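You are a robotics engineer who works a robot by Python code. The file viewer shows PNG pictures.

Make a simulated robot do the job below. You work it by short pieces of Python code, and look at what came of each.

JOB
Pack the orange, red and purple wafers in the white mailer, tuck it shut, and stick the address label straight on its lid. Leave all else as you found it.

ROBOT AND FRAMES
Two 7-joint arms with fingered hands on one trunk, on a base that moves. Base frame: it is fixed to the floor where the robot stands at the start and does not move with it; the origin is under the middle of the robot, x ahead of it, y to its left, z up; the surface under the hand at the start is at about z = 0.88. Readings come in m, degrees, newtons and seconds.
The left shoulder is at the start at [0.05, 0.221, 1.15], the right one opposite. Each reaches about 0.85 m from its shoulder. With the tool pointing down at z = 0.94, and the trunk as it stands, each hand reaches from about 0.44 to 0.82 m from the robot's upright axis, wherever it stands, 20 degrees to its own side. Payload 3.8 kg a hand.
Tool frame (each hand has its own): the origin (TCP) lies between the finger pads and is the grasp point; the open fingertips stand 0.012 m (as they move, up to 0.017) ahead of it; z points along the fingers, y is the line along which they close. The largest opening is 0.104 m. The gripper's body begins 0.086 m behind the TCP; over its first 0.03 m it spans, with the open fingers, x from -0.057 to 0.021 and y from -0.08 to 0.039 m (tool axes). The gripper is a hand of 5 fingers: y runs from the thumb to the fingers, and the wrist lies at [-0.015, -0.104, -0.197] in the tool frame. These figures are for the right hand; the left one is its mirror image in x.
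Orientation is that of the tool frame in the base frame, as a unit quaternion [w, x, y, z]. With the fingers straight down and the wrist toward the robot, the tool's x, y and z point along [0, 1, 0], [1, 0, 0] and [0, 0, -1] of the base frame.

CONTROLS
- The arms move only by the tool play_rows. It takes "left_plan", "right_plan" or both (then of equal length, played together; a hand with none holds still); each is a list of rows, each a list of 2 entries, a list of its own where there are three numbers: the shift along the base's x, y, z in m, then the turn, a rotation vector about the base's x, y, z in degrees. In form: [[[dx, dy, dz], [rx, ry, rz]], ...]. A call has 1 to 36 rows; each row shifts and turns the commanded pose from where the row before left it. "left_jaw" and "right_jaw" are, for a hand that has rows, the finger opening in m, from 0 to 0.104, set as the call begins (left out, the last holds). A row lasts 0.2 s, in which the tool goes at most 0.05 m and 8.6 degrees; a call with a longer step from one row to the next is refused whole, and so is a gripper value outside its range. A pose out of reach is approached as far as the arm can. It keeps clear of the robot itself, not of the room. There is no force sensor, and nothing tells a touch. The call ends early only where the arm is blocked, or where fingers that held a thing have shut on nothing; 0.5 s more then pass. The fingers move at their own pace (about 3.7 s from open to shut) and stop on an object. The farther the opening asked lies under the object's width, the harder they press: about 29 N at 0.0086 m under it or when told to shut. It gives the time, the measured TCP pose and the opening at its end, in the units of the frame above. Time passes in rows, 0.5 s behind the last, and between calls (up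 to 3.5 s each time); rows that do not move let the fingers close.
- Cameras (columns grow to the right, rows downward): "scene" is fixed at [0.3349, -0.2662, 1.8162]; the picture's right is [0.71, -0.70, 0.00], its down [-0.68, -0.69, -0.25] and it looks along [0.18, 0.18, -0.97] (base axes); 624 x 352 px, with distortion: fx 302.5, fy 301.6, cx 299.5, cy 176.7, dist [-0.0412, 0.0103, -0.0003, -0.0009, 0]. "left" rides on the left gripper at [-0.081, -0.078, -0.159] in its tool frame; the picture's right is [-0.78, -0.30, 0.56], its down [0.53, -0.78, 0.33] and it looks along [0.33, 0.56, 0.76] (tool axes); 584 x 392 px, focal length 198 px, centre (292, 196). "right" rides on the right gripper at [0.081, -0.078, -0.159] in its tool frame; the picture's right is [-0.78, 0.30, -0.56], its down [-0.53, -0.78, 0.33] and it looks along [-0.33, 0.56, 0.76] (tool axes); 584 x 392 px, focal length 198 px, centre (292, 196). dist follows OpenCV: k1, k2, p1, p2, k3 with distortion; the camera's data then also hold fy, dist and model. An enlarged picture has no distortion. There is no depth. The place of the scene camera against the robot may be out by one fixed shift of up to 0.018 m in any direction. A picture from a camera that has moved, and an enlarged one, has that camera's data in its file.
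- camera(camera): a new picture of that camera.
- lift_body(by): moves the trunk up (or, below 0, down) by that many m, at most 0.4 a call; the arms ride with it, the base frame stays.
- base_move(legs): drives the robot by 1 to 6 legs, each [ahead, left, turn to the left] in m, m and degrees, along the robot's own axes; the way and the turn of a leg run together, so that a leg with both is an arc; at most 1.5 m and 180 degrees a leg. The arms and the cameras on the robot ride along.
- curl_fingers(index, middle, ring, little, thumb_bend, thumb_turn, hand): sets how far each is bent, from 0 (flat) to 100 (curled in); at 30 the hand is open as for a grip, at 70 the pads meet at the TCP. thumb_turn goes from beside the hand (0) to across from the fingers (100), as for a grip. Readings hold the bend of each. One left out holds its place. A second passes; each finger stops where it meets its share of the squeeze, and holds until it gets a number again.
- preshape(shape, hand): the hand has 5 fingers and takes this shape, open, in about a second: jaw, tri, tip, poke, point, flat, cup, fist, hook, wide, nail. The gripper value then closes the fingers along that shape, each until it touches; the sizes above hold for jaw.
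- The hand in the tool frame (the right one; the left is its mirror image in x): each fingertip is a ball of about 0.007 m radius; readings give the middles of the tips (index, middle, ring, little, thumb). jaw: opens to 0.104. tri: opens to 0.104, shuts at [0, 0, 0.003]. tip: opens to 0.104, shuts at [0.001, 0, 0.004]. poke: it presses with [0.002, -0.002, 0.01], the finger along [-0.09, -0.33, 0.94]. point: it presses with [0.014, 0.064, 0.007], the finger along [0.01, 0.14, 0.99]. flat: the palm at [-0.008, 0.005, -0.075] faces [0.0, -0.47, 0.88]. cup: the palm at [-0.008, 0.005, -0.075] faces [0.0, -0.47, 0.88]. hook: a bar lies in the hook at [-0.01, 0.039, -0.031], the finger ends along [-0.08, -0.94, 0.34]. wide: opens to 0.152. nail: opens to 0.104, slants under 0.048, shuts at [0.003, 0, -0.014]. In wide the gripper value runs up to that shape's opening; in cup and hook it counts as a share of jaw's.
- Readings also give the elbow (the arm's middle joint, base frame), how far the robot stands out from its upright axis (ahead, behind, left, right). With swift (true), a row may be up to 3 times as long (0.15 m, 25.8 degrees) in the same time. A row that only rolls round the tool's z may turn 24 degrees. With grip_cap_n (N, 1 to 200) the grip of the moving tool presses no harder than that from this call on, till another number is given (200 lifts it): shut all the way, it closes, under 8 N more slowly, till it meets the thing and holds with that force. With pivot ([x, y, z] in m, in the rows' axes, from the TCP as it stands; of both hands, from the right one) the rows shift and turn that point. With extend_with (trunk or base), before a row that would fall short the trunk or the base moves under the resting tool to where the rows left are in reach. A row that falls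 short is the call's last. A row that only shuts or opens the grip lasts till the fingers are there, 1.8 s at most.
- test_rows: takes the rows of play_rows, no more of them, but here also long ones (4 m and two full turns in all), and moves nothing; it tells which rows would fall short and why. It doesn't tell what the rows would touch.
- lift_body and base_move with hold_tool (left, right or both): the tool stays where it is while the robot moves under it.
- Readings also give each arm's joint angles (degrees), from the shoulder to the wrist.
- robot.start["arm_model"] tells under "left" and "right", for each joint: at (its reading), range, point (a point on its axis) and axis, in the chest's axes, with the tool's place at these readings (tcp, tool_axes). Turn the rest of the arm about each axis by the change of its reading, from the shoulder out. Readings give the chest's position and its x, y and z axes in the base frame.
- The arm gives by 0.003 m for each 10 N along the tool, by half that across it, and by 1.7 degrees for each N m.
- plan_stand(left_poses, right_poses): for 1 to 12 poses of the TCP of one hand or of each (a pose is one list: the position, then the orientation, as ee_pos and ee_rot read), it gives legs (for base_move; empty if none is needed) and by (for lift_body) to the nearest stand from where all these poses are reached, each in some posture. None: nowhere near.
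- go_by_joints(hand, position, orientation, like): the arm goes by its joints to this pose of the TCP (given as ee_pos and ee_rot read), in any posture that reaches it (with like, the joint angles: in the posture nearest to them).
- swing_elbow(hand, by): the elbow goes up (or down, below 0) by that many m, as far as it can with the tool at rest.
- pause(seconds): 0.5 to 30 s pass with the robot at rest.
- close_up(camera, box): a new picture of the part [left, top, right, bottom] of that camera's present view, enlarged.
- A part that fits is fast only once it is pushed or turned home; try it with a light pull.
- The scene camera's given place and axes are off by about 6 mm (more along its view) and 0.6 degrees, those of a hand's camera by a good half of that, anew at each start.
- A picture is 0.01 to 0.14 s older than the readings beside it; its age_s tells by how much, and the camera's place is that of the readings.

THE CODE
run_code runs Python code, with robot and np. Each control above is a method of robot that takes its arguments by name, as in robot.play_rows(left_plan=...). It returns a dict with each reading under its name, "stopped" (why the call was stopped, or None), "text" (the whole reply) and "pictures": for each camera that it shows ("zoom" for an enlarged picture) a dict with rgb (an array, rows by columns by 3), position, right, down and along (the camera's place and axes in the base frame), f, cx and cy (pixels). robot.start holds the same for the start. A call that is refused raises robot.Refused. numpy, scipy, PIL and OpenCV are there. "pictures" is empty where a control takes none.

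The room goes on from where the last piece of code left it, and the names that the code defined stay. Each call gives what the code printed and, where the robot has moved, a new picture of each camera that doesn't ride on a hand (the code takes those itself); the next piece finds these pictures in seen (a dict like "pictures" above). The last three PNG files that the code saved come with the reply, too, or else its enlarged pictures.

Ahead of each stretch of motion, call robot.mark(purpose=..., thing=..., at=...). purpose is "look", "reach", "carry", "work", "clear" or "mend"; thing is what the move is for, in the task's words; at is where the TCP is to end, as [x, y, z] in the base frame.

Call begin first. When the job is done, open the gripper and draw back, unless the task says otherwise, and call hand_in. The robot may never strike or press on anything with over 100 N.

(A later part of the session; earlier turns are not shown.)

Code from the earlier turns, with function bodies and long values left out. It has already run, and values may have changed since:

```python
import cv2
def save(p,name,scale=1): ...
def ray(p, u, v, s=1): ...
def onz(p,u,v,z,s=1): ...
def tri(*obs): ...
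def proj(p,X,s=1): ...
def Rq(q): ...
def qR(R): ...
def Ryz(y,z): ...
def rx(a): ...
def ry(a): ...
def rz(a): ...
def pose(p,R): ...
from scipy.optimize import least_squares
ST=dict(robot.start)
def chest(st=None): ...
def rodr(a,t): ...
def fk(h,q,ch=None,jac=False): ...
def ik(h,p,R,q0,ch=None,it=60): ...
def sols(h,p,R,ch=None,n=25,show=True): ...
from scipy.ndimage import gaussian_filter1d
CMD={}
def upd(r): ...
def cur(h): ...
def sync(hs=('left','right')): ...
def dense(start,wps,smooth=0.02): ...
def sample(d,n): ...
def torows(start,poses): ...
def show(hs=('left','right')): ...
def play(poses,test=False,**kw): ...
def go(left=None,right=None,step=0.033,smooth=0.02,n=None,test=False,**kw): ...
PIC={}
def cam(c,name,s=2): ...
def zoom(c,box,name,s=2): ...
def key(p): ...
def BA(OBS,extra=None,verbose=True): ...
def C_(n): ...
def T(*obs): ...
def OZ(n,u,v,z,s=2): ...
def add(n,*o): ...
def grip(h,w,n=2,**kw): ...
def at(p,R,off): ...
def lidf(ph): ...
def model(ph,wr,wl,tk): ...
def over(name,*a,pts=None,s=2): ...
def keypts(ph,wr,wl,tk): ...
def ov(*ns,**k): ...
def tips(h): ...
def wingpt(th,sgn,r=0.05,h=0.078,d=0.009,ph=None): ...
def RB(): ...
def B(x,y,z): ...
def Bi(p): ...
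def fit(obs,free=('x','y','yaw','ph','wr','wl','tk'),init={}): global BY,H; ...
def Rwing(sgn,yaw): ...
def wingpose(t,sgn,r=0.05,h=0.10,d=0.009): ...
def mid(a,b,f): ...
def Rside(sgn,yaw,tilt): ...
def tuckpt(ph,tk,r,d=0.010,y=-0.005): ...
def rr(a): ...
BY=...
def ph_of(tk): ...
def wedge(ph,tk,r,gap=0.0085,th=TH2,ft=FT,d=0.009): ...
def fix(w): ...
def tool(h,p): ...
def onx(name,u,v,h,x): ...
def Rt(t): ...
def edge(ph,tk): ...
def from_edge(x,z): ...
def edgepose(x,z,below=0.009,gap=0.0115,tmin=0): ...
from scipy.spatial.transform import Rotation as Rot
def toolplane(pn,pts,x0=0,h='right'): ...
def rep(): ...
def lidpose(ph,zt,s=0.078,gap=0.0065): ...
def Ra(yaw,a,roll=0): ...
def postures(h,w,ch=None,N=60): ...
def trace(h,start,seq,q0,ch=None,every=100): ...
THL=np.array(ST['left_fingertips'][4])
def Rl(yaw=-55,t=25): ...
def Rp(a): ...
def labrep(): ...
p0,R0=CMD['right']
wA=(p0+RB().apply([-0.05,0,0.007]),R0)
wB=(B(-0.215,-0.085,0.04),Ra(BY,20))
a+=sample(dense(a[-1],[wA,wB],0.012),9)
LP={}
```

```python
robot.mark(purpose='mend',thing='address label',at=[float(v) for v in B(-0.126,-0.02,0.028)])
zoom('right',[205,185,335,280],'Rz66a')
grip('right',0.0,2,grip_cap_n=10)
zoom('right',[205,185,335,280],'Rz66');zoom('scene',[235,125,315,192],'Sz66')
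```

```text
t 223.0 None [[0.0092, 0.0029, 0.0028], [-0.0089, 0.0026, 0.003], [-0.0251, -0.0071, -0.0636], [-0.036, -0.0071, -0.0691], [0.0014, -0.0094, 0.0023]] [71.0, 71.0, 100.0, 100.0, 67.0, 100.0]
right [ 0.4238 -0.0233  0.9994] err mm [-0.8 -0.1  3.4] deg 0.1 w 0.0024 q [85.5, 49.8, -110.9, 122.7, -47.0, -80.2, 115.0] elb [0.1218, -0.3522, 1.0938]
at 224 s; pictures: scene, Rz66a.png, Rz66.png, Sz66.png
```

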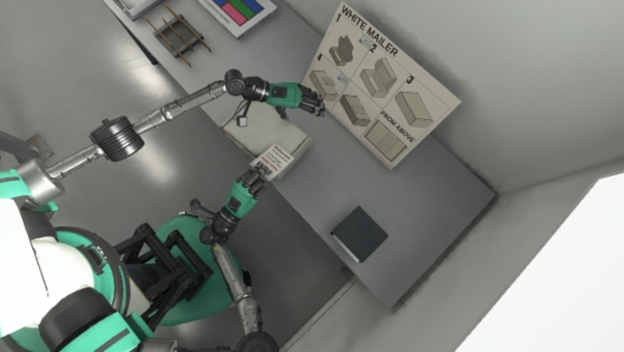

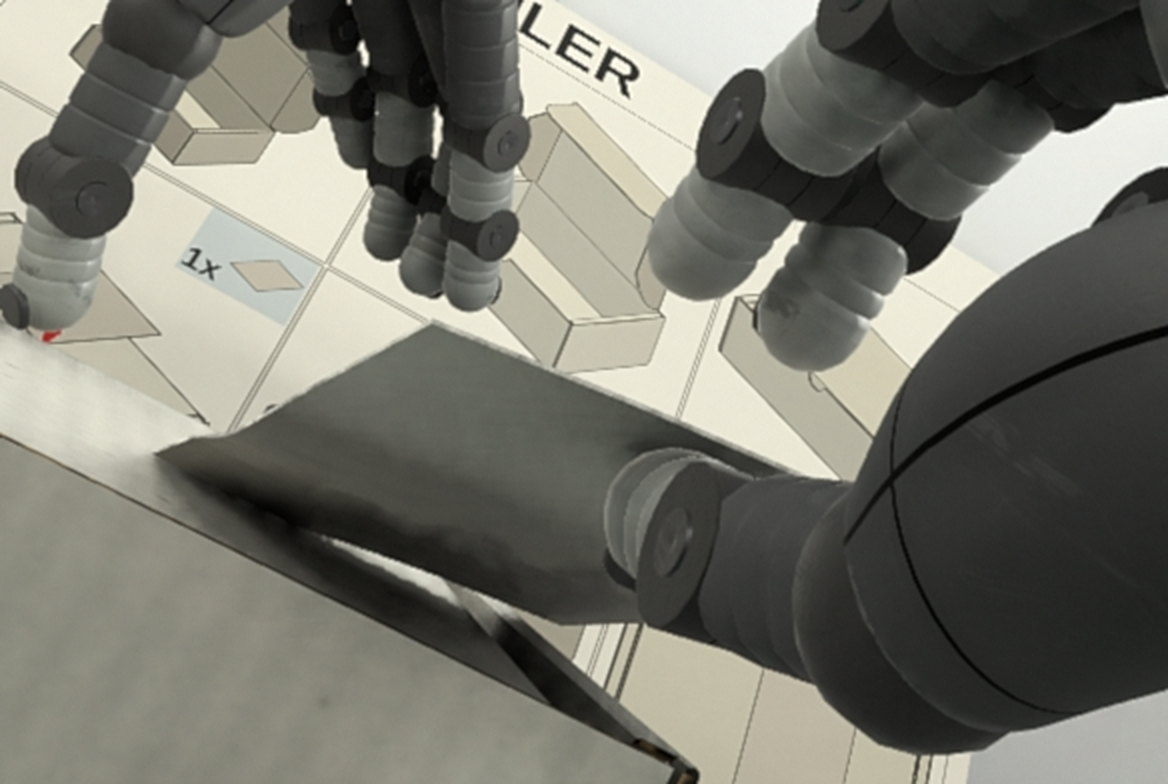

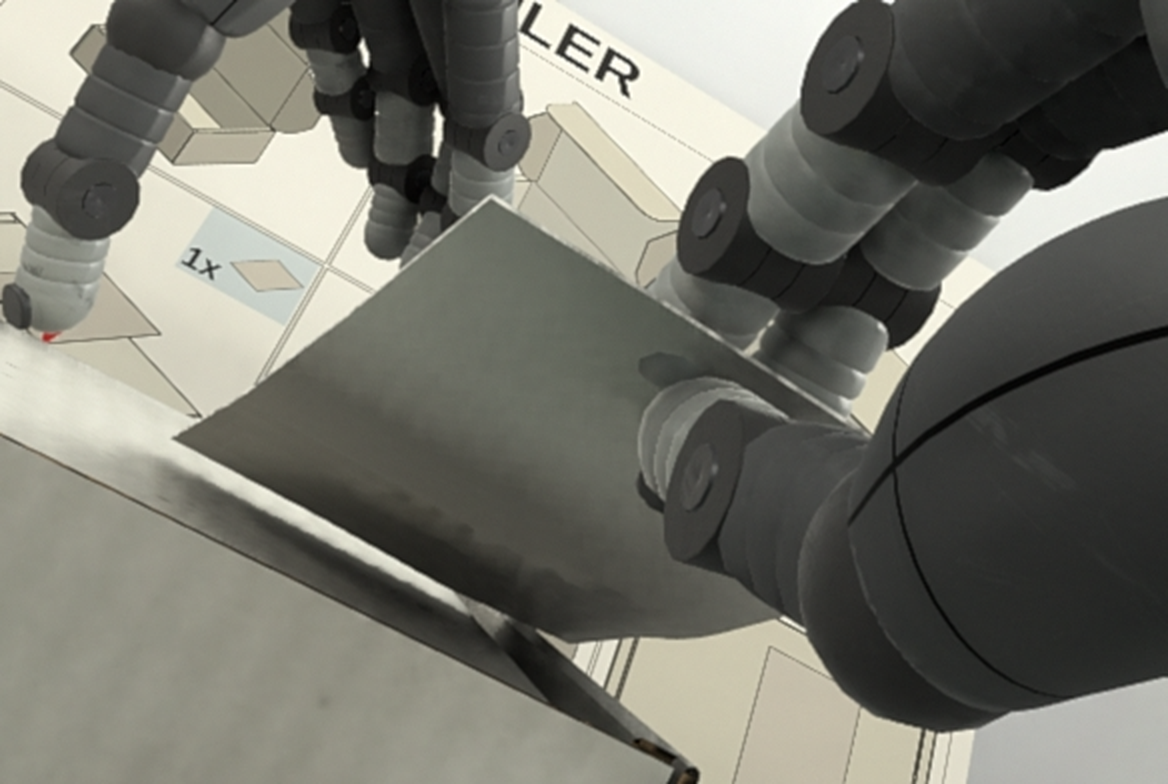

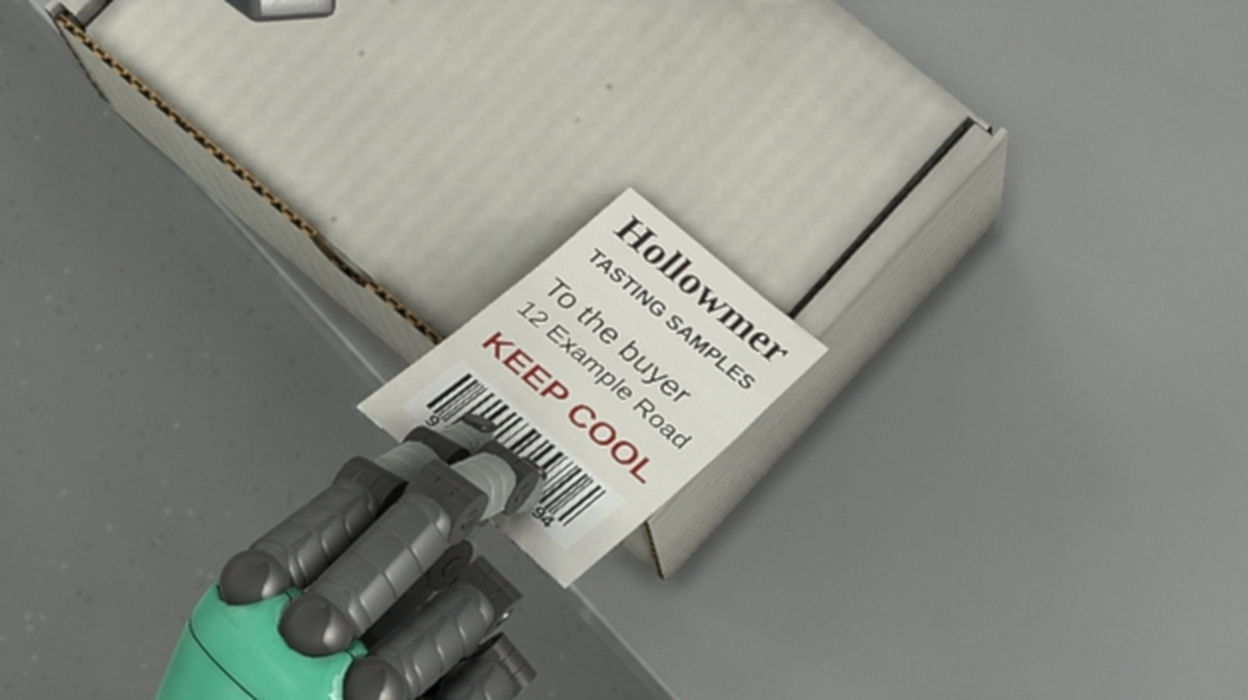

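```python
LP={}
LP['TL']=T(('Sz66',629,186),('Rz66',172,438));LP['TR']=T(('Sz66',829,350),('Rz66',570,642));LP['BL']=T(('Sz66',356,407),('Rz66',492,196));labrep()
p,R=cur('right');hx=R.inv().apply(LP['TL'][0]-LP['TR'][0]);hx/=np.linalg.norm(hx)
rcorr=Rot.align_vectors([[1,0,0]],[hx])[0]
far_t=np.array([0.0,-0.035,0.104])
hov=fix(at(B(-0.020,-0.020,0.014),Rp(12),far_t));print(Bi(hov[0]))
lh=at(B(-0.04,0.045,0.06),Rl(),THL)
robot.mark(purpose='mend',thing='address label',at=[float(v) for v in B(-0.126,-0.02,0.028)])
r=go(left=[(CMD['left'][0]+[-0.005,0.01,0.03],Rl()),lh],right=[(CMD['right'][0]+[0.003,0.003,0.028],Rp(13)),hov],smooth=0.012,n=11)
print(ST['right_fingertips'])
zoom('right',[198,190,333,295],'Rz67');zoom('left',[320,160,490,300],'Lz67');zoom('scene',[240,102,316,152],'Sz67')
```

```text
TL [-0.0843 -0.048   0.0003] [0.0006 0.0006] [ 0.0372 -0.0078  0.1053]
TR [-0.0837 -0.1239  0.0002] [0.0001 0.0001] [-0.0387 -0.0082  0.104 ]
BL [-0.1897 -0.0493  0.0445] [0.0005 0.0005] [ 0.0388 -0.0021 -0.0088]
TL TR 0.0759 az 90.4 el 0.0 [0.9998 0.0059 0.0168]
TL BL 0.1143 az 0.7 el -22.8 [-0.0132 -0.0502  0.9987]
[-0.1149 -0.0216  0.0681]
t 226.5 stopped None
left [0.5838 0.0784 1.0432] err mm [-2.  -2.6  0.7] deg 0.4 w 0.0958 q [77.7, 15.8, -42.7, 60.8, 73.0, -54.5, -24.4] elb [0.1993, 0.3513, 1.07]
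right [0.4815 0.048  1.0266] err mm [-0.9 -0.4  2.5] deg 0.3 w 0.0008 q [85.3, 32.1, -106.5, 104.7, -47.1, -81.9, 115.5] elb [0.1714, -0.2842, 1.0815]
[[0.0077, 0.002, 0.0035], [-0.0089, 0.0026, 0.003], [-0.0251, -0.0043, -0.0651], [-0.0364, -0.0054, -0.0714], [0.0014, -0.0094, 0.0023]]
at 228 s; pictures: scene, Rz67.png, Lz67.png, Sz67.png
```

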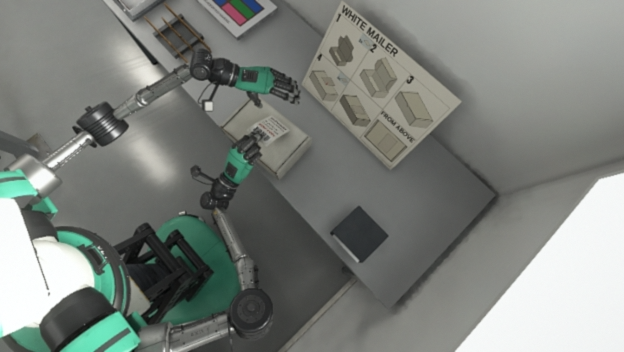

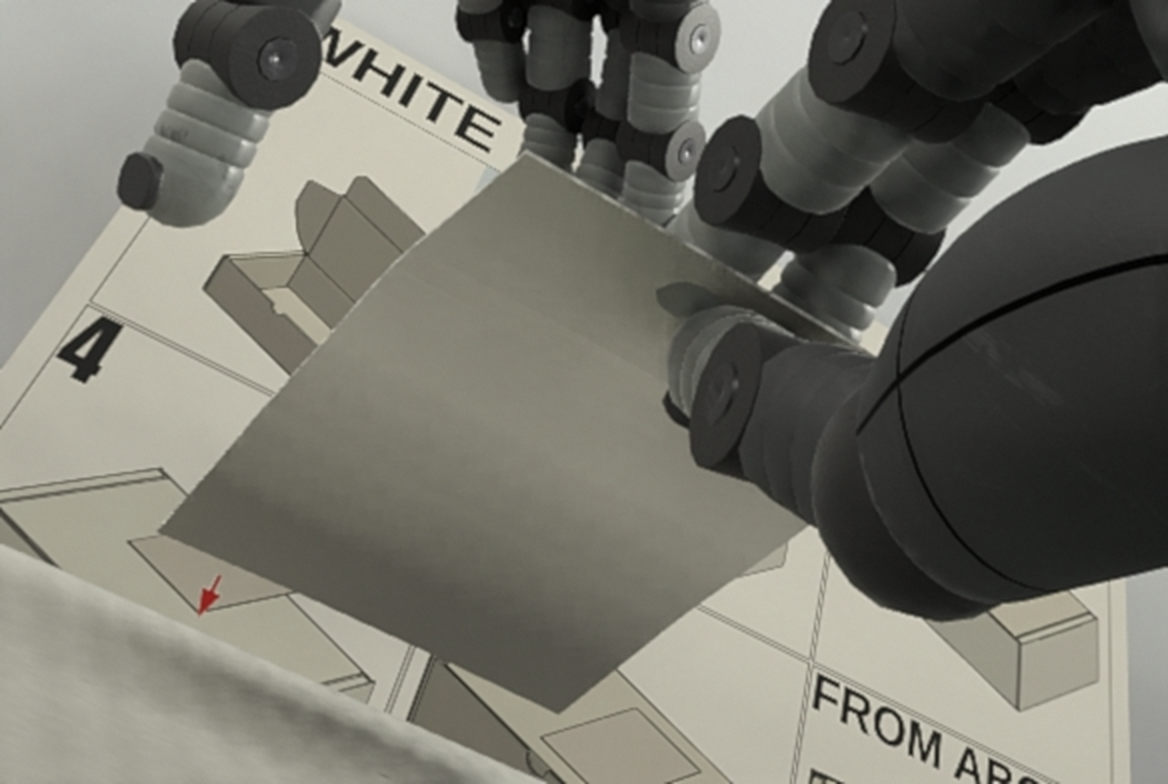

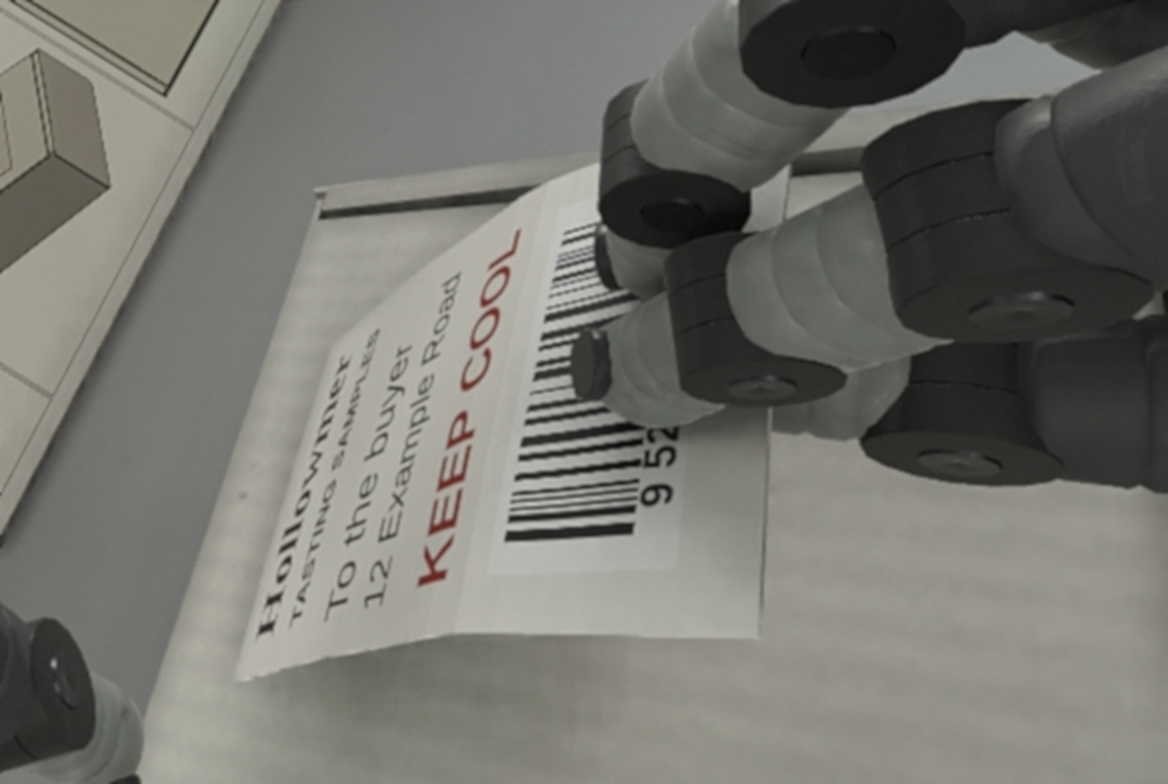

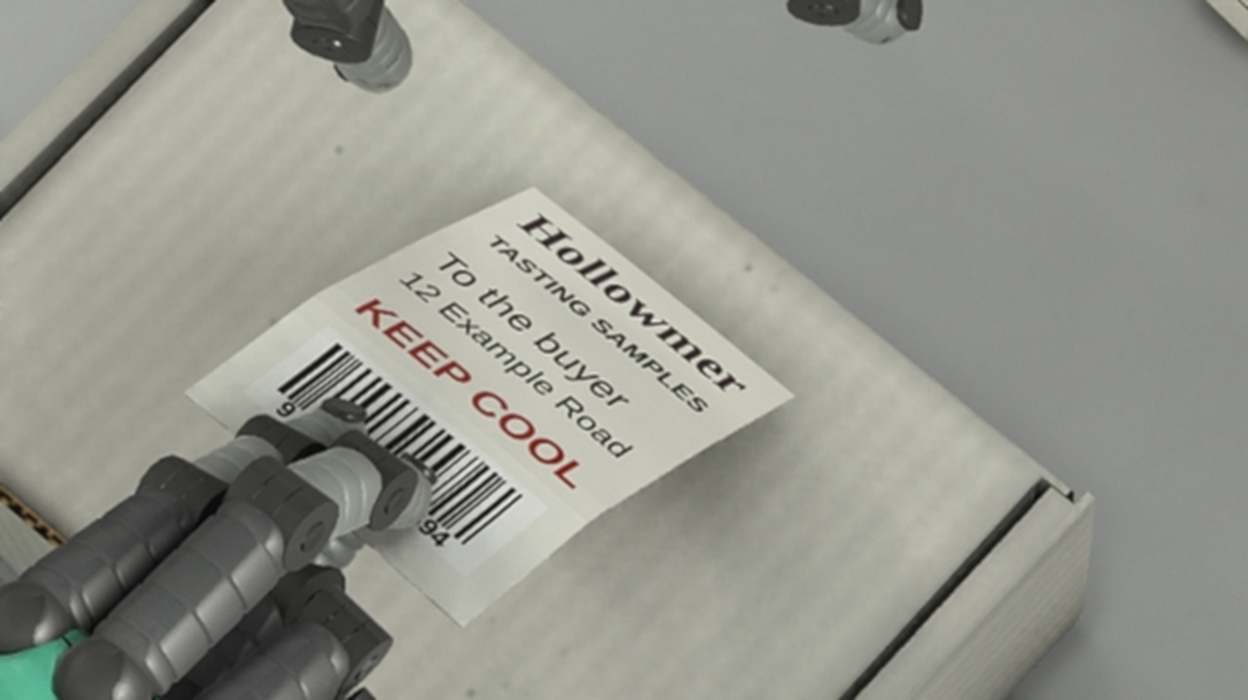

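```python
LP={}
LP['BL']=T(('Sz67',185,393),('Rz67',527,153),('Lz67',759,639));LP['ML']=T(('Sz67',309,298),('Rz67',394,262),('Lz67',452,633))
LP['TL']=T(('Sz67',532,186),('Rz67',159,530),('Lz67',236,682));LP['TR']=T(('Sz67',795,397),('Rz67',558,714),('Lz67',331,347));LP['MR']=T(('Sz67',588,523),('Lz67',543,184))
labrep()
e=[Bi(OZ('Sz67',u,v,0.956)) for u,v in [(460,0),(1042,476),(1043,484),(845,699)]];print(e)
print([np.degrees(np.arctan2(*(a-b)[[1,0]])) for a,b in ((e[0],e[1]),(e[2],e[3]))])
e=[Bi(OZ('Sz65',u,v,0.956)) for u,v in [(12,296),(392,627)]];print(e,np.degrees(np.arctan2(*(e[0]-e[1])[[1,0]])))
```

```text
BL [-0.1249  0.0168  0.0698] [0.0007 0.001  0.0013] [ 0.0388 -0.0025 -0.0078]
ML [-0.0898  0.0172  0.0572] [0.0013 0.0012 0.0018] [ 0.0386 -0.0074  0.0291]
TL [-0.0289  0.017   0.0125] [0.0013 0.001  0.0016] [ 0.0372 -0.0381  0.0981]
TR [-0.0279 -0.0586  0.0124] [0.0006 0.0008 0.001 ] [-0.0384 -0.0383  0.0976]
MR [-0.0894 -0.0588  0.0581] [0.0008 0.0008] [-0.0374 -0.0068  0.0279]
TL TR 0.0756 az 90.7 el 0.1 [1.     0.0031 0.007 ]
ML MR 0.076 az 90.3 el -0.7 [ 0.9998 -0.0084  0.016 ]
ML BL 0.0372 az 0.8 el -19.8 [-0.0057 -0.1305  0.9914]
TL ML 0.0756 az -0.2 el -36.2 [-0.0187 -0.4057  0.9138]
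TR MR 0.0766 az 0.2 el -36.6 [-0.0134 -0.4119  0.9111]
TL BL 0.1118 az 0.1 el -30.8 [-0.0146 -0.3178  0.9481]
[array([-0.0018,  0.0665, -0.    ]), array([-0.0032, -0.1071,  0.    ]), array([-0.0044, -0.1085,  0.    ]), array([-0.0698, -0.1086,  0.    ])]
[np.float64(89.54584303846882), np.float64(0.0932628721780336)]
[array([-0.1531,  0.1149,  0.    ]), array([-0.1546, -0.0397,  0.    ])] 89.43774643550326
at 228 s; pictures: none, as the robot has not moved
```

```python
hx=np.array([1.0,-0.002,0.0115]);hx/=np.linalg.norm(hx)
rcorr=Rot.align_vectors([[1,0,0]],[hx])[0]
def Rp(a): return Ra(BY-0.3,a)*rcorr
eR=np.array([-0.0008,-0.0003,0.002])
far_t=np.array([-0.0006,-0.0382,0.0978])
ws=[fix(at(B(-0.021,-0.020,0.007),Rp(12),far_t)),fix(at(B(-0.021,-0.020,0.0),Rp(12),far_t))]
y0=Bi(ws[1][0]+eR)[1];print(Bi(ws[1][0]+eR))
ws+=[fix((B(-0.114,y0,0.044),Rp(17))),fix((B(-0.118,y0,0.030),Rp(22)))]
robot.mark(purpose='mend',thing='address label',at=[float(v) for v in ws[-1][0]])
r=go(right=ws,smooth=0.005,n=10)
print(ST['right_fingertips'])
zoom('right',[198,190,333,285],'Rz68');zoom('left',[320,170,500,310],'Lz68');zoom('scene',[235,103,315,170],'Sz68')
```

```text
[-0.1087 -0.0201  0.0577]
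t 230.3 stopped None
right [0.4791 0.0493 0.9866] err mm [-1.  -0.5  2.6] deg 0.2 w 0.0004 q [83.3, 32.3, -105.6, 105.9, -39.2, -79.5, 113.1] elb [0.1716, -0.2832, 1.0746]
[[0.0083, 0.0014, 0.0026], [-0.0089, 0.0026, 0.003], [-0.0251, -0.0043, -0.0651], [-0.0364, -0.0054, -0.0714], [0.0009, -0.0099, 0.0018]]
at 231 s; pictures: scene, Rz68.png, Lz68.png, Sz68.png
```

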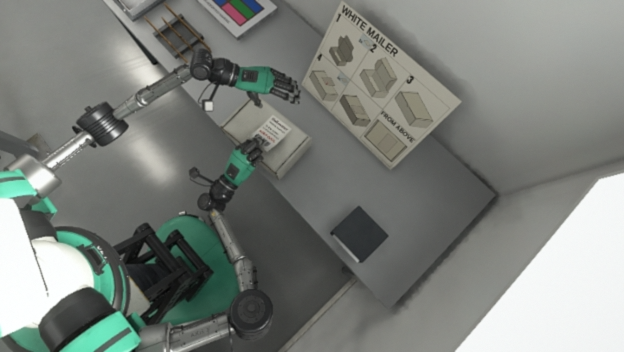

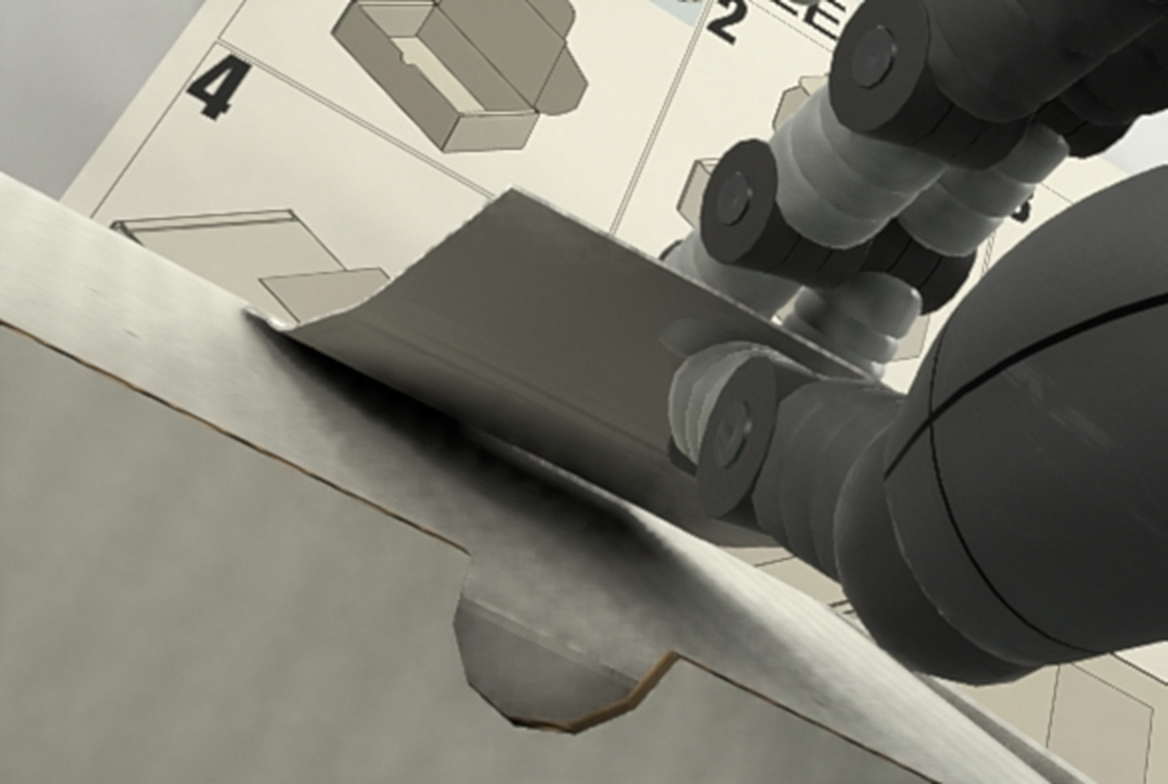

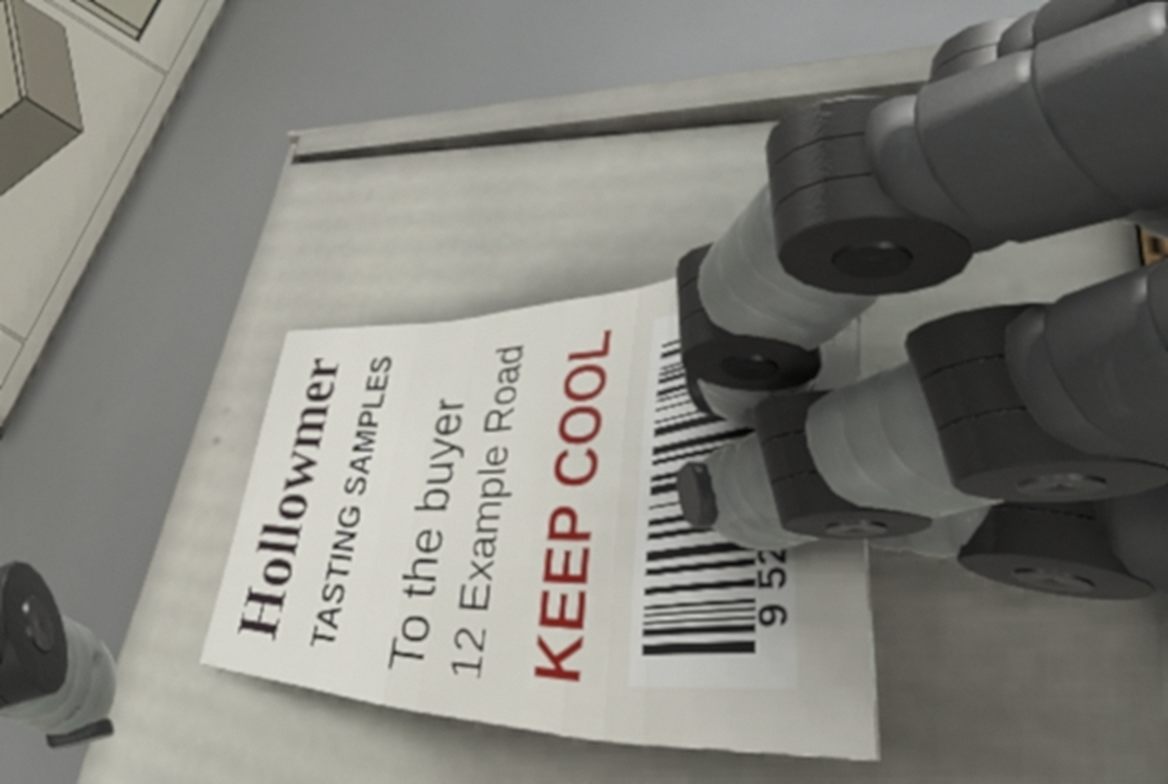

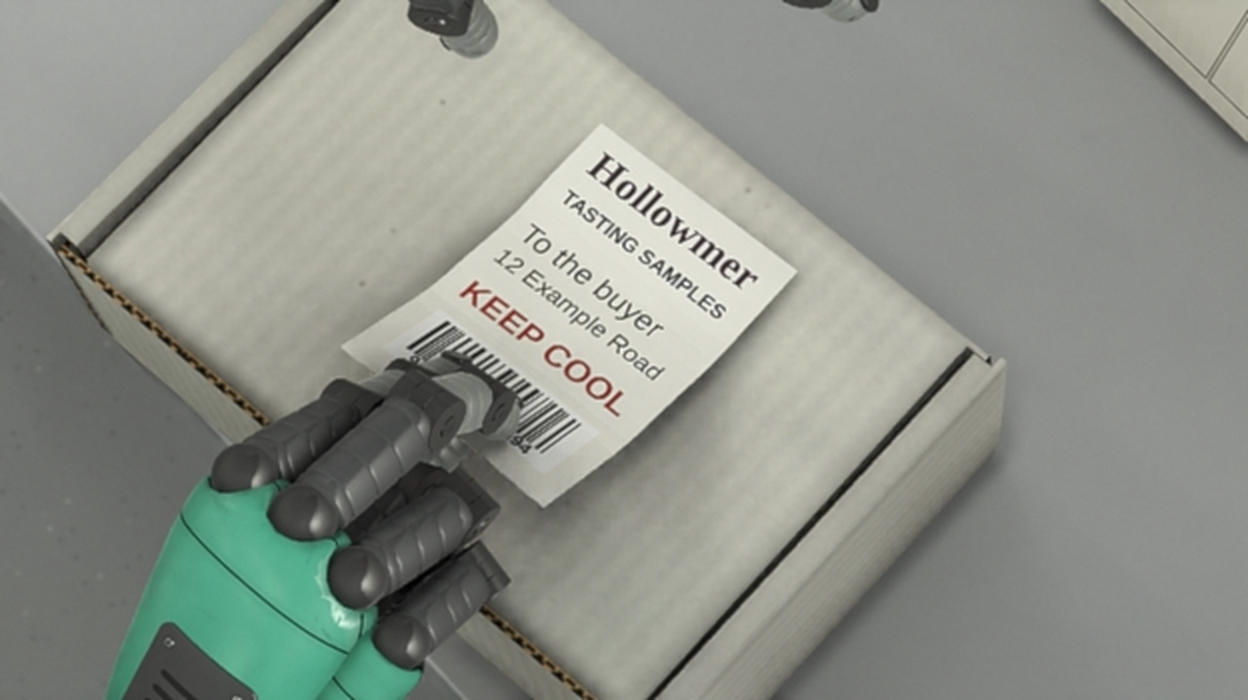

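```python
LP={}
LP['BL']=T(('Sz68',340,346),('Rz68',513,187),('Lz68',878,760))
LP['TL']=T(('Sz68',602,123),('Lz68',200,662));LP['TR']=T(('Sz68',799,271),('Lz68',286,332))
labrep()
d=LP['TL'][0]-LP['TR'][0];az=np.degrees(np.arctan2(d[1],d[0]))-BY
THL=np.array([0.0005,-0.057,0.002])
l1=at(B(-0.040,-0.020,0.032),Rl(t=15),THL);l15=at(B(-0.040,-0.020,0.012),Rl(t=15),THL);l2=at(B(-0.040,-0.020,-0.001),Rl(t=15),THL)
if abs(az-89.6)<1.6:
    robot.mark(purpose='work',thing='address label',at=[float(v) for v in l2[0]])
    a=sample(dense(CMD['left'],[l1,l15],0.01),7);a+=sample(dense(a[-1],[l2],0),4)
    play({'left':a})
    print(np.array([Bi(t) for t in tips('left')]),ST['left_fingertips'])
    zoom('right',[188,170,338,285],'Rz69');zoom('left',[270,200,520,390],'Lz69');zoom('scene',[235,103,315,170],'Sz69')
```

```text
BL [-0.1284  0.018   0.03  ] [0.0008 0.0009 0.0014] [ 0.0384 -0.0045 -0.0089]
TL [-0.0219  0.0197  0.0035] [0.0004 0.0004] [0.0392 0.0104 0.0998]
TR [-0.0187 -0.0554  0.003 ] [0.0001 0.0001] [-0.0359  0.0116  0.1023]
TL TR 0.0751 az 92.4 el 0.4 [ 0.9993 -0.016  -0.0327]
TL BL 0.1097 az 0.9 el -14.0 [0.007  0.1361 0.9907]
at 231 s; pictures: none, as the robot has not moved
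```

```python
from scipy.ndimage import map_coordinates
def edgefit(pn,a,b,w=8,N=40):
    g=cv2.resize(PIC[pn]['rgb'],None,fx=2,fy=2,interpolation=cv2.INTER_CUBIC).astype(float).mean(2)
    a=np.array(a,float);b=np.array(b,float);d=(b-a)/np.linalg.norm(b-a);n=np.array([-d[1],d[0]]);ts=np.linspace(0.08,0.92,N);s=np.arange(-w,w+.01,0.25);o=[]
    for t in ts:
        pr=np.mean([map_coordinates(g,((a+(b-a)*t+d*k)[None]+s[:,None]*n)[:,::-1].T,order=1) for k in (-2,0,2)],0)
        o.append(s[np.argmax(np.abs(gaussian_filter1d(pr,4,order=1)))])
    o=np.array(o);c=least_squares(lambda c:c[0]+c[1]*ts-o,[np.median(o),0],loss='cauchy',f_scale=0.5).x
    return a+n*c[0],b+n*(c[0]+c[1]),np.median(np.abs(c[0]+c[1]*ts-o))
def lineaz(pn,a,b,z=0.956,z2=None,w=8):
    A_,B_,e=edgefit(pn,a,b,w);p=Bi(OZ(pn,*A_,z));q=Bi(OZ(pn,*B_,z if z2 is None else z2));print(pn,p,q,'az',np.degrees(np.arctan2(*(p-q)[[1,0]])).round(2),'res',round(e,2))
lineaz('Sz68',(602,123),(799,271),0.958);lineaz('Sz68',(550,4),(965,336));lineaz('Sz68',(963,350),(646,697),w=4)
lineaz('Lz68',(200,662),(286,332),0.958);lineaz('Lz68',(120,660),(290,165))
print(np.degrees((cur('right')[1]*CMD['right'][1].inv()).as_rotvec()))
```

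```text
Sz68 [-0.0213  0.0205  0.002 ] [-0.0185 -0.0551  0.002 ] az 92.12 res 0.11
Sz68 [-0.002   0.0595  0.    ] [-0.0015 -0.1046  0.    ] az 90.19 res 0.31
Sz68 [-0.005  -0.1069  0.    ] [-0.1437 -0.1081  0.    ] az 0.49 res 0.09
Lz68 [-0.0214  0.0191  0.002 ] [-0.0182 -0.056   0.002 ] az 92.42 res 0.24
Lz68 [-0.001   0.0225  0.    ] [-0.0013 -0.1094  0.    ] az 89.89 res 0.18
[ 0.186  -0.1291  0.0736]
at 231 s; pictures: none, as the robot has not moved
```

```python
p0,R0=CMD['right'];c=B(-0.095,-0.02,0);Q=rz(-2.1)
w=(c+Q.apply(p0-c),Q*R0)
robot.mark(purpose='work',thing='address label',at=[float(v) for v in l2[0]])
l15=at(B(-0.040,-0.020,0.015),Rl(t=15),THL)
a=sample(dense(CMD['left'],[l1,l15],0.01),7);b=sample(dense(CMD['right'],[w],0),4);b+=[b[-1]]*3
play({'left':a,'right':b})
print(np.array([Bi(t) for t in tips('left')]),ST['left_fingertips'])
zoom('scene',[235,103,315,170],'Sz69');zoom('left',[270,200,520,390],'Lz69')
```

```text
t 233.4 stopped None
left [0.5901 0.0135 0.9875] err mm [-1.6 -1.1 -0.2] deg 0.1 w 0.0958 q [84.0, 0.6, -47.8, 38.9, 68.9, -54.8, -26.6] elb [0.2088, 0.2736, 1.0995]
right [0.4787 0.0506 0.9872] err mm [-1.3 -0.1  3.2] deg 0.3 w 0.0004 q [82.7, 31.0, -104.9, 105.3, -38.4, -81.6, 111.7] elb [0.1724, -0.2775, 1.0726]
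[[ 0.0171 -0.1161  0.0445]
 [ 0.0307 -0.107   0.0434]
 [ 0.0452 -0.0977  0.0465]
 [ 0.0538 -0.0824  0.0642]
 [-0.0434 -0.0196  0.0133]] [[-0.0058, 0.0585, 0.0023], [0.0105, 0.0586, 0.0034], [0.0278, 0.06, 0.0006], [0.0436, 0.0572, -0.0185], [-0.0003, -0.0594, 0.0029]]
at 234 s; pictures: scene, Sz69.png, Lz69.png
```

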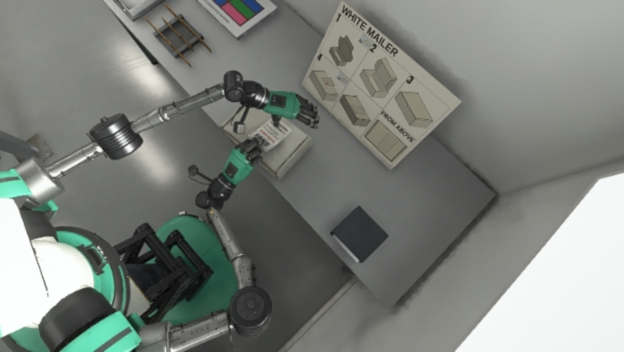

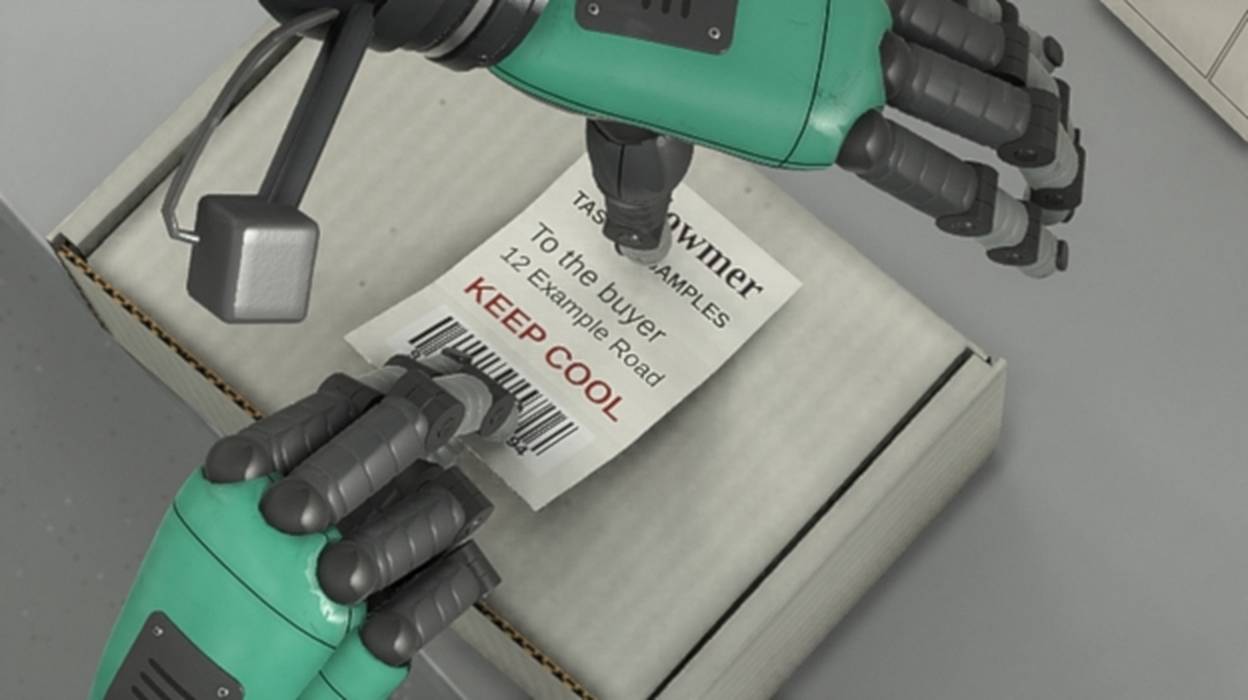

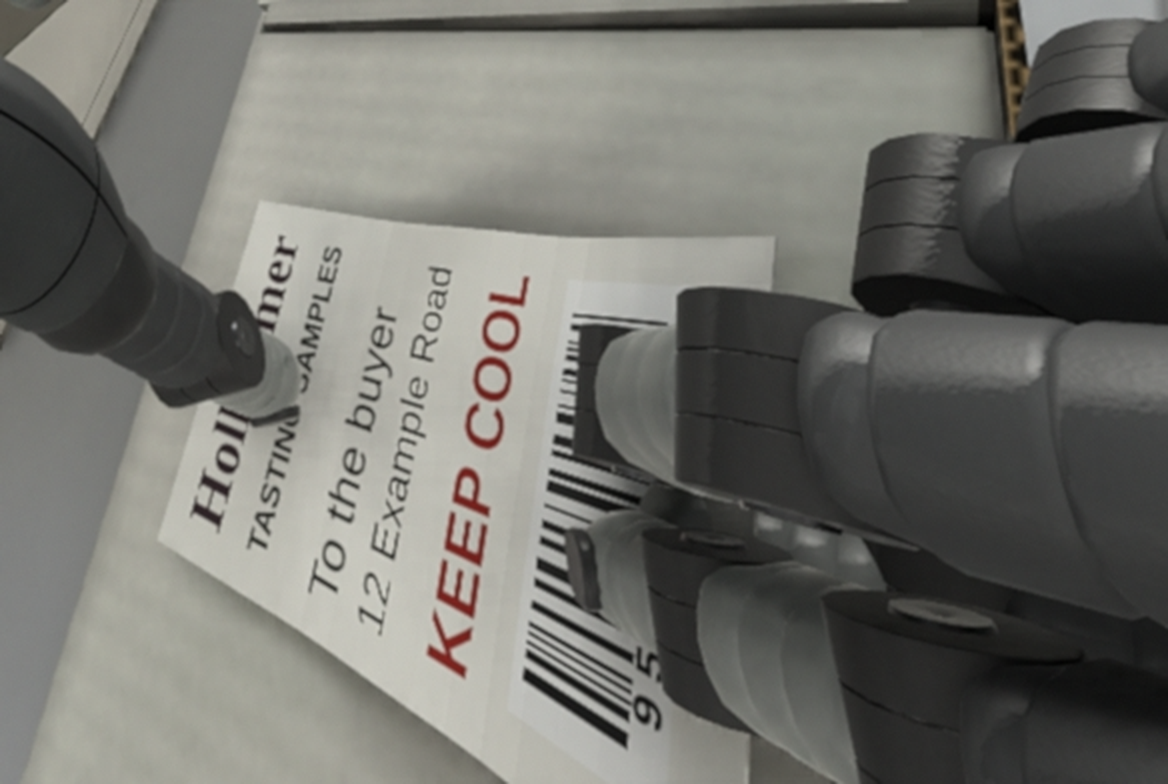

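```python
lineaz('Sz69',(684,182),(804,284),0.958);lineaz('Sz69',(765,174),(965,336))
pa,pb=Bi(OZ('Lz69',158,540,0.958)),Bi(OZ('Lz69',260,201,0.958));az=np.degrees(np.arctan2(*(pa-pb)[[1,0]]));print(pa,pb,az)
pa,pb=Bi(OZ('Lz69',22,783,0.956)),Bi(OZ('Lz69',262,35,0.956));az0=np.degrees(np.arctan2(*(pa-pb)[[1,0]]));print(pa,pb,az0)
if abs(az-az0)<1.3:
    l2=at(B(-0.039,-0.0205,0.0015),Rl(t=15),THL)
    play({'left':sample(dense(CMD['left'],[l2],0),5)})
    print(np.array([Bi(t) for t in tips('left')]),ST['left_fingertips'])
    zoom('right',[188,170,338,285],'Rz70');zoom('left',[270,200,520,390],'Lz70');zoom('scene',[235,103,315,170],'Sz70')
```

```text
Sz69 [-0.0196 -0.0106  0.002 ] [-0.0206 -0.0589  0.002 ] az 88.79 res 0.05
Sz69 [-0.0016 -0.0263  0.    ] [-0.0018 -0.1046  0.    ] az 89.86 res 0.23
[-0.021   0.0154  0.002 ] [-0.0226 -0.0588  0.002 ] 88.75291976612063
[-0.0033  0.0649  0.    ] [-0.0059 -0.1068  0.    ] 89.1565811757728
t 237.3 stopped None
left [0.5906 0.0123 0.9787] err mm [-2.1 -1.9  4.5] deg 0.3 w 0.0959 q [83.5, -0.1, -47.7, 37.5, 68.8, -54.0, -27.7] elb [0.2073, 0.2705, 1.0955]
[[ 0.0175 -0.1174  0.0353]
 [ 0.0311 -0.1083  0.0343]
 [ 0.0456 -0.099   0.0374]
 [ 0.0542 -0.0838  0.0552]
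 [-0.0425 -0.02    0.0065]] [[-0.0058, 0.0585, 0.0023], [0.0105, 0.0586, 0.0034], [0.0278, 0.06, 0.0006], [0.0436, 0.0572, -0.0185], [0.0006, -0.0593, 0.0012]]
at 238 s; pictures: scene, Rz70.png, Lz70.png, Sz70.png
```

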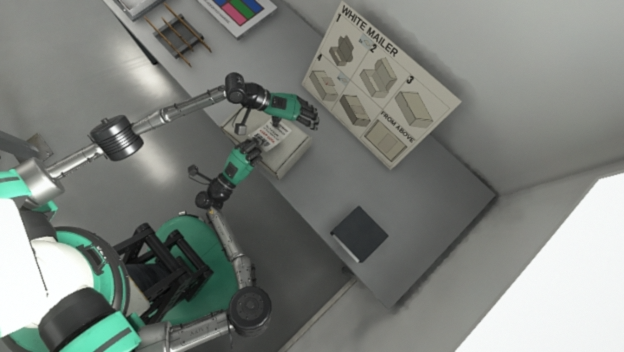

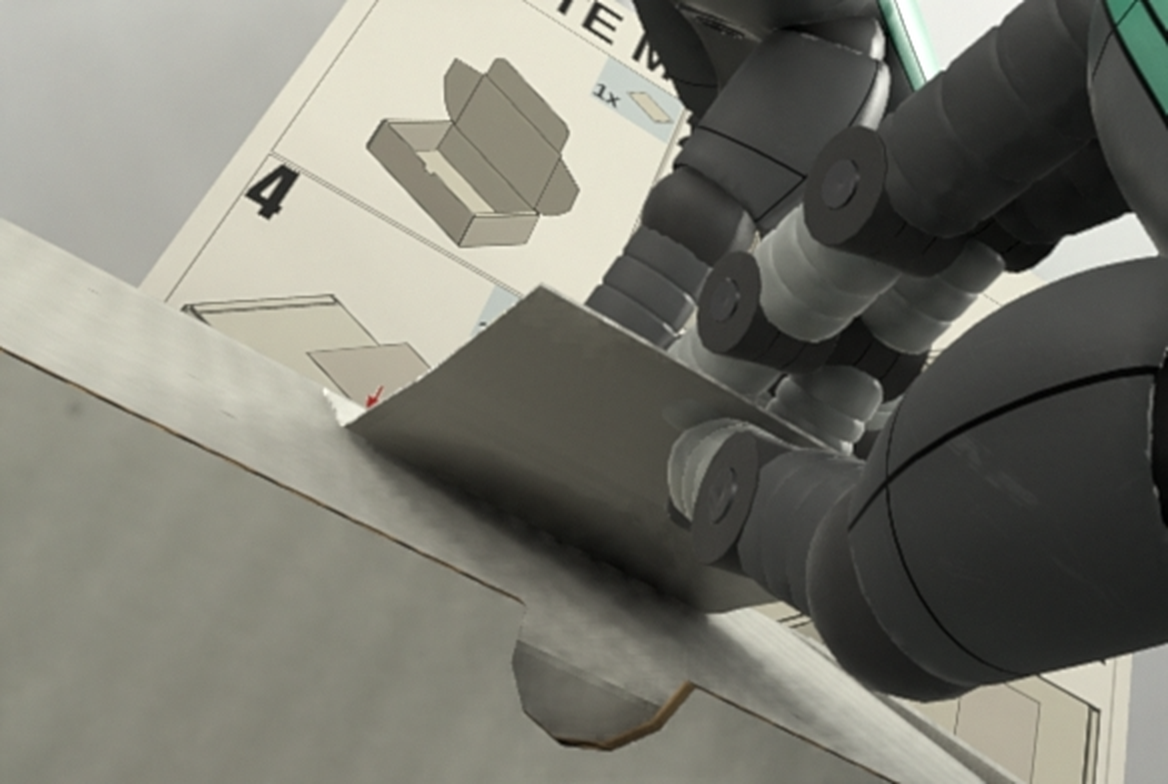

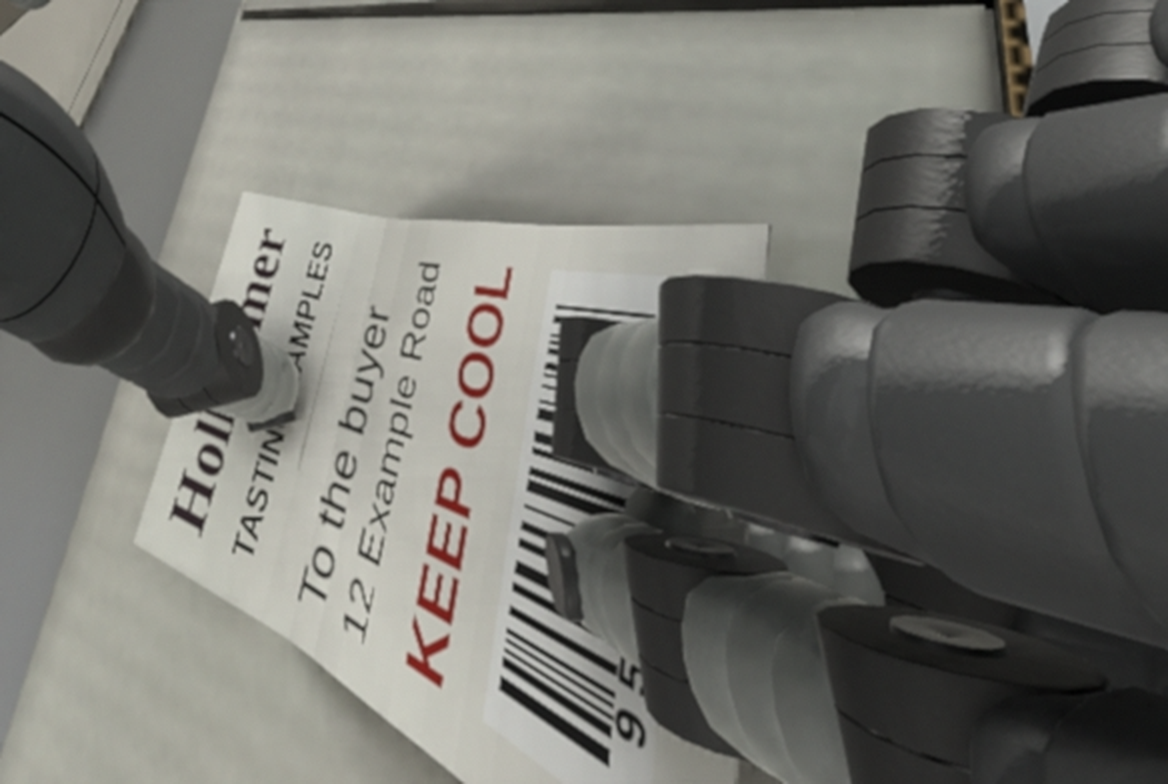

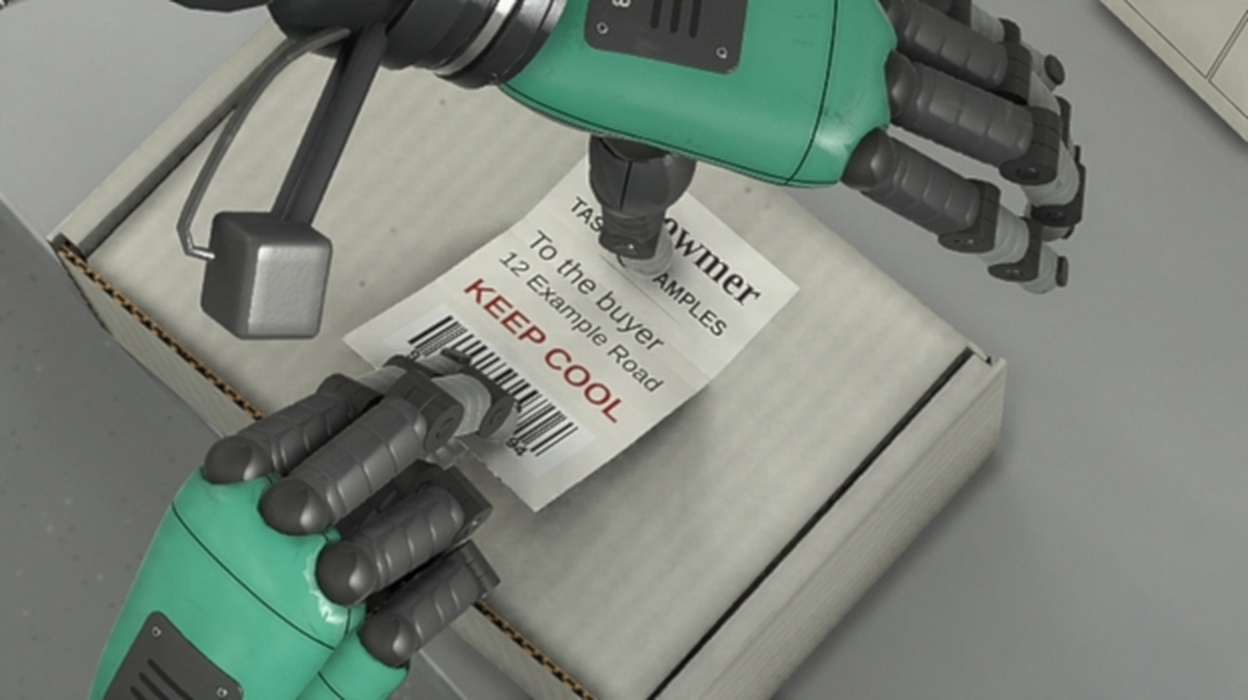

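```python
p0,R0=CMD['right']
a=[(p0+RB().apply(d),R0) for d in ([0,0,0.002],[0,0,0.004],[-0.001,0,0.005],[-0.004,0,0.005],[-0.008,0,0.005])]
robot.mark(purpose='clear',thing='address label',at=[float(v) for v in B(-0.2,-0.06,0.04)])
play({'right':a},right_jaw=0.014)
print(np.array([Bi(t) for t in tips('right')]));show(['left'])
zoom('right',[188,170,353,300],'Rz71');zoom('left',[270,200,520,390],'Lz71');zoom('scene',[235,103,315,170],'Sz71')
```

```text
t 240.2 stopped None
right [0.4714 0.0505 0.992 ] err mm [-0.6  0.6  3. ] deg 0.5 w 0.0188 q [82.7, 31.6, -104.5, 107.2, -38.3, -82.3, 110.6] elb [0.1687, -0.28, 1.0743]
[[-0.1177 -0.0098  0.0476]
 [-0.1174 -0.0261  0.0479]
 [-0.1827 -0.0427  0.0514]
 [-0.188  -0.0528  0.0514]
 [-0.1307 -0.0182  0.0136]]
left [0.5902 0.0116 0.9793] err mm [-2.5 -2.6  5.1] deg 0.5 w 0.0925 q [83.7, -0.2, -47.8, 37.3, 68.7, -54.3, -27.5] elb [0.2056, 0.2678, 1.0972]
at 241 s; pictures: scene, Rz71.png, Lz71.png, Sz71.png
```

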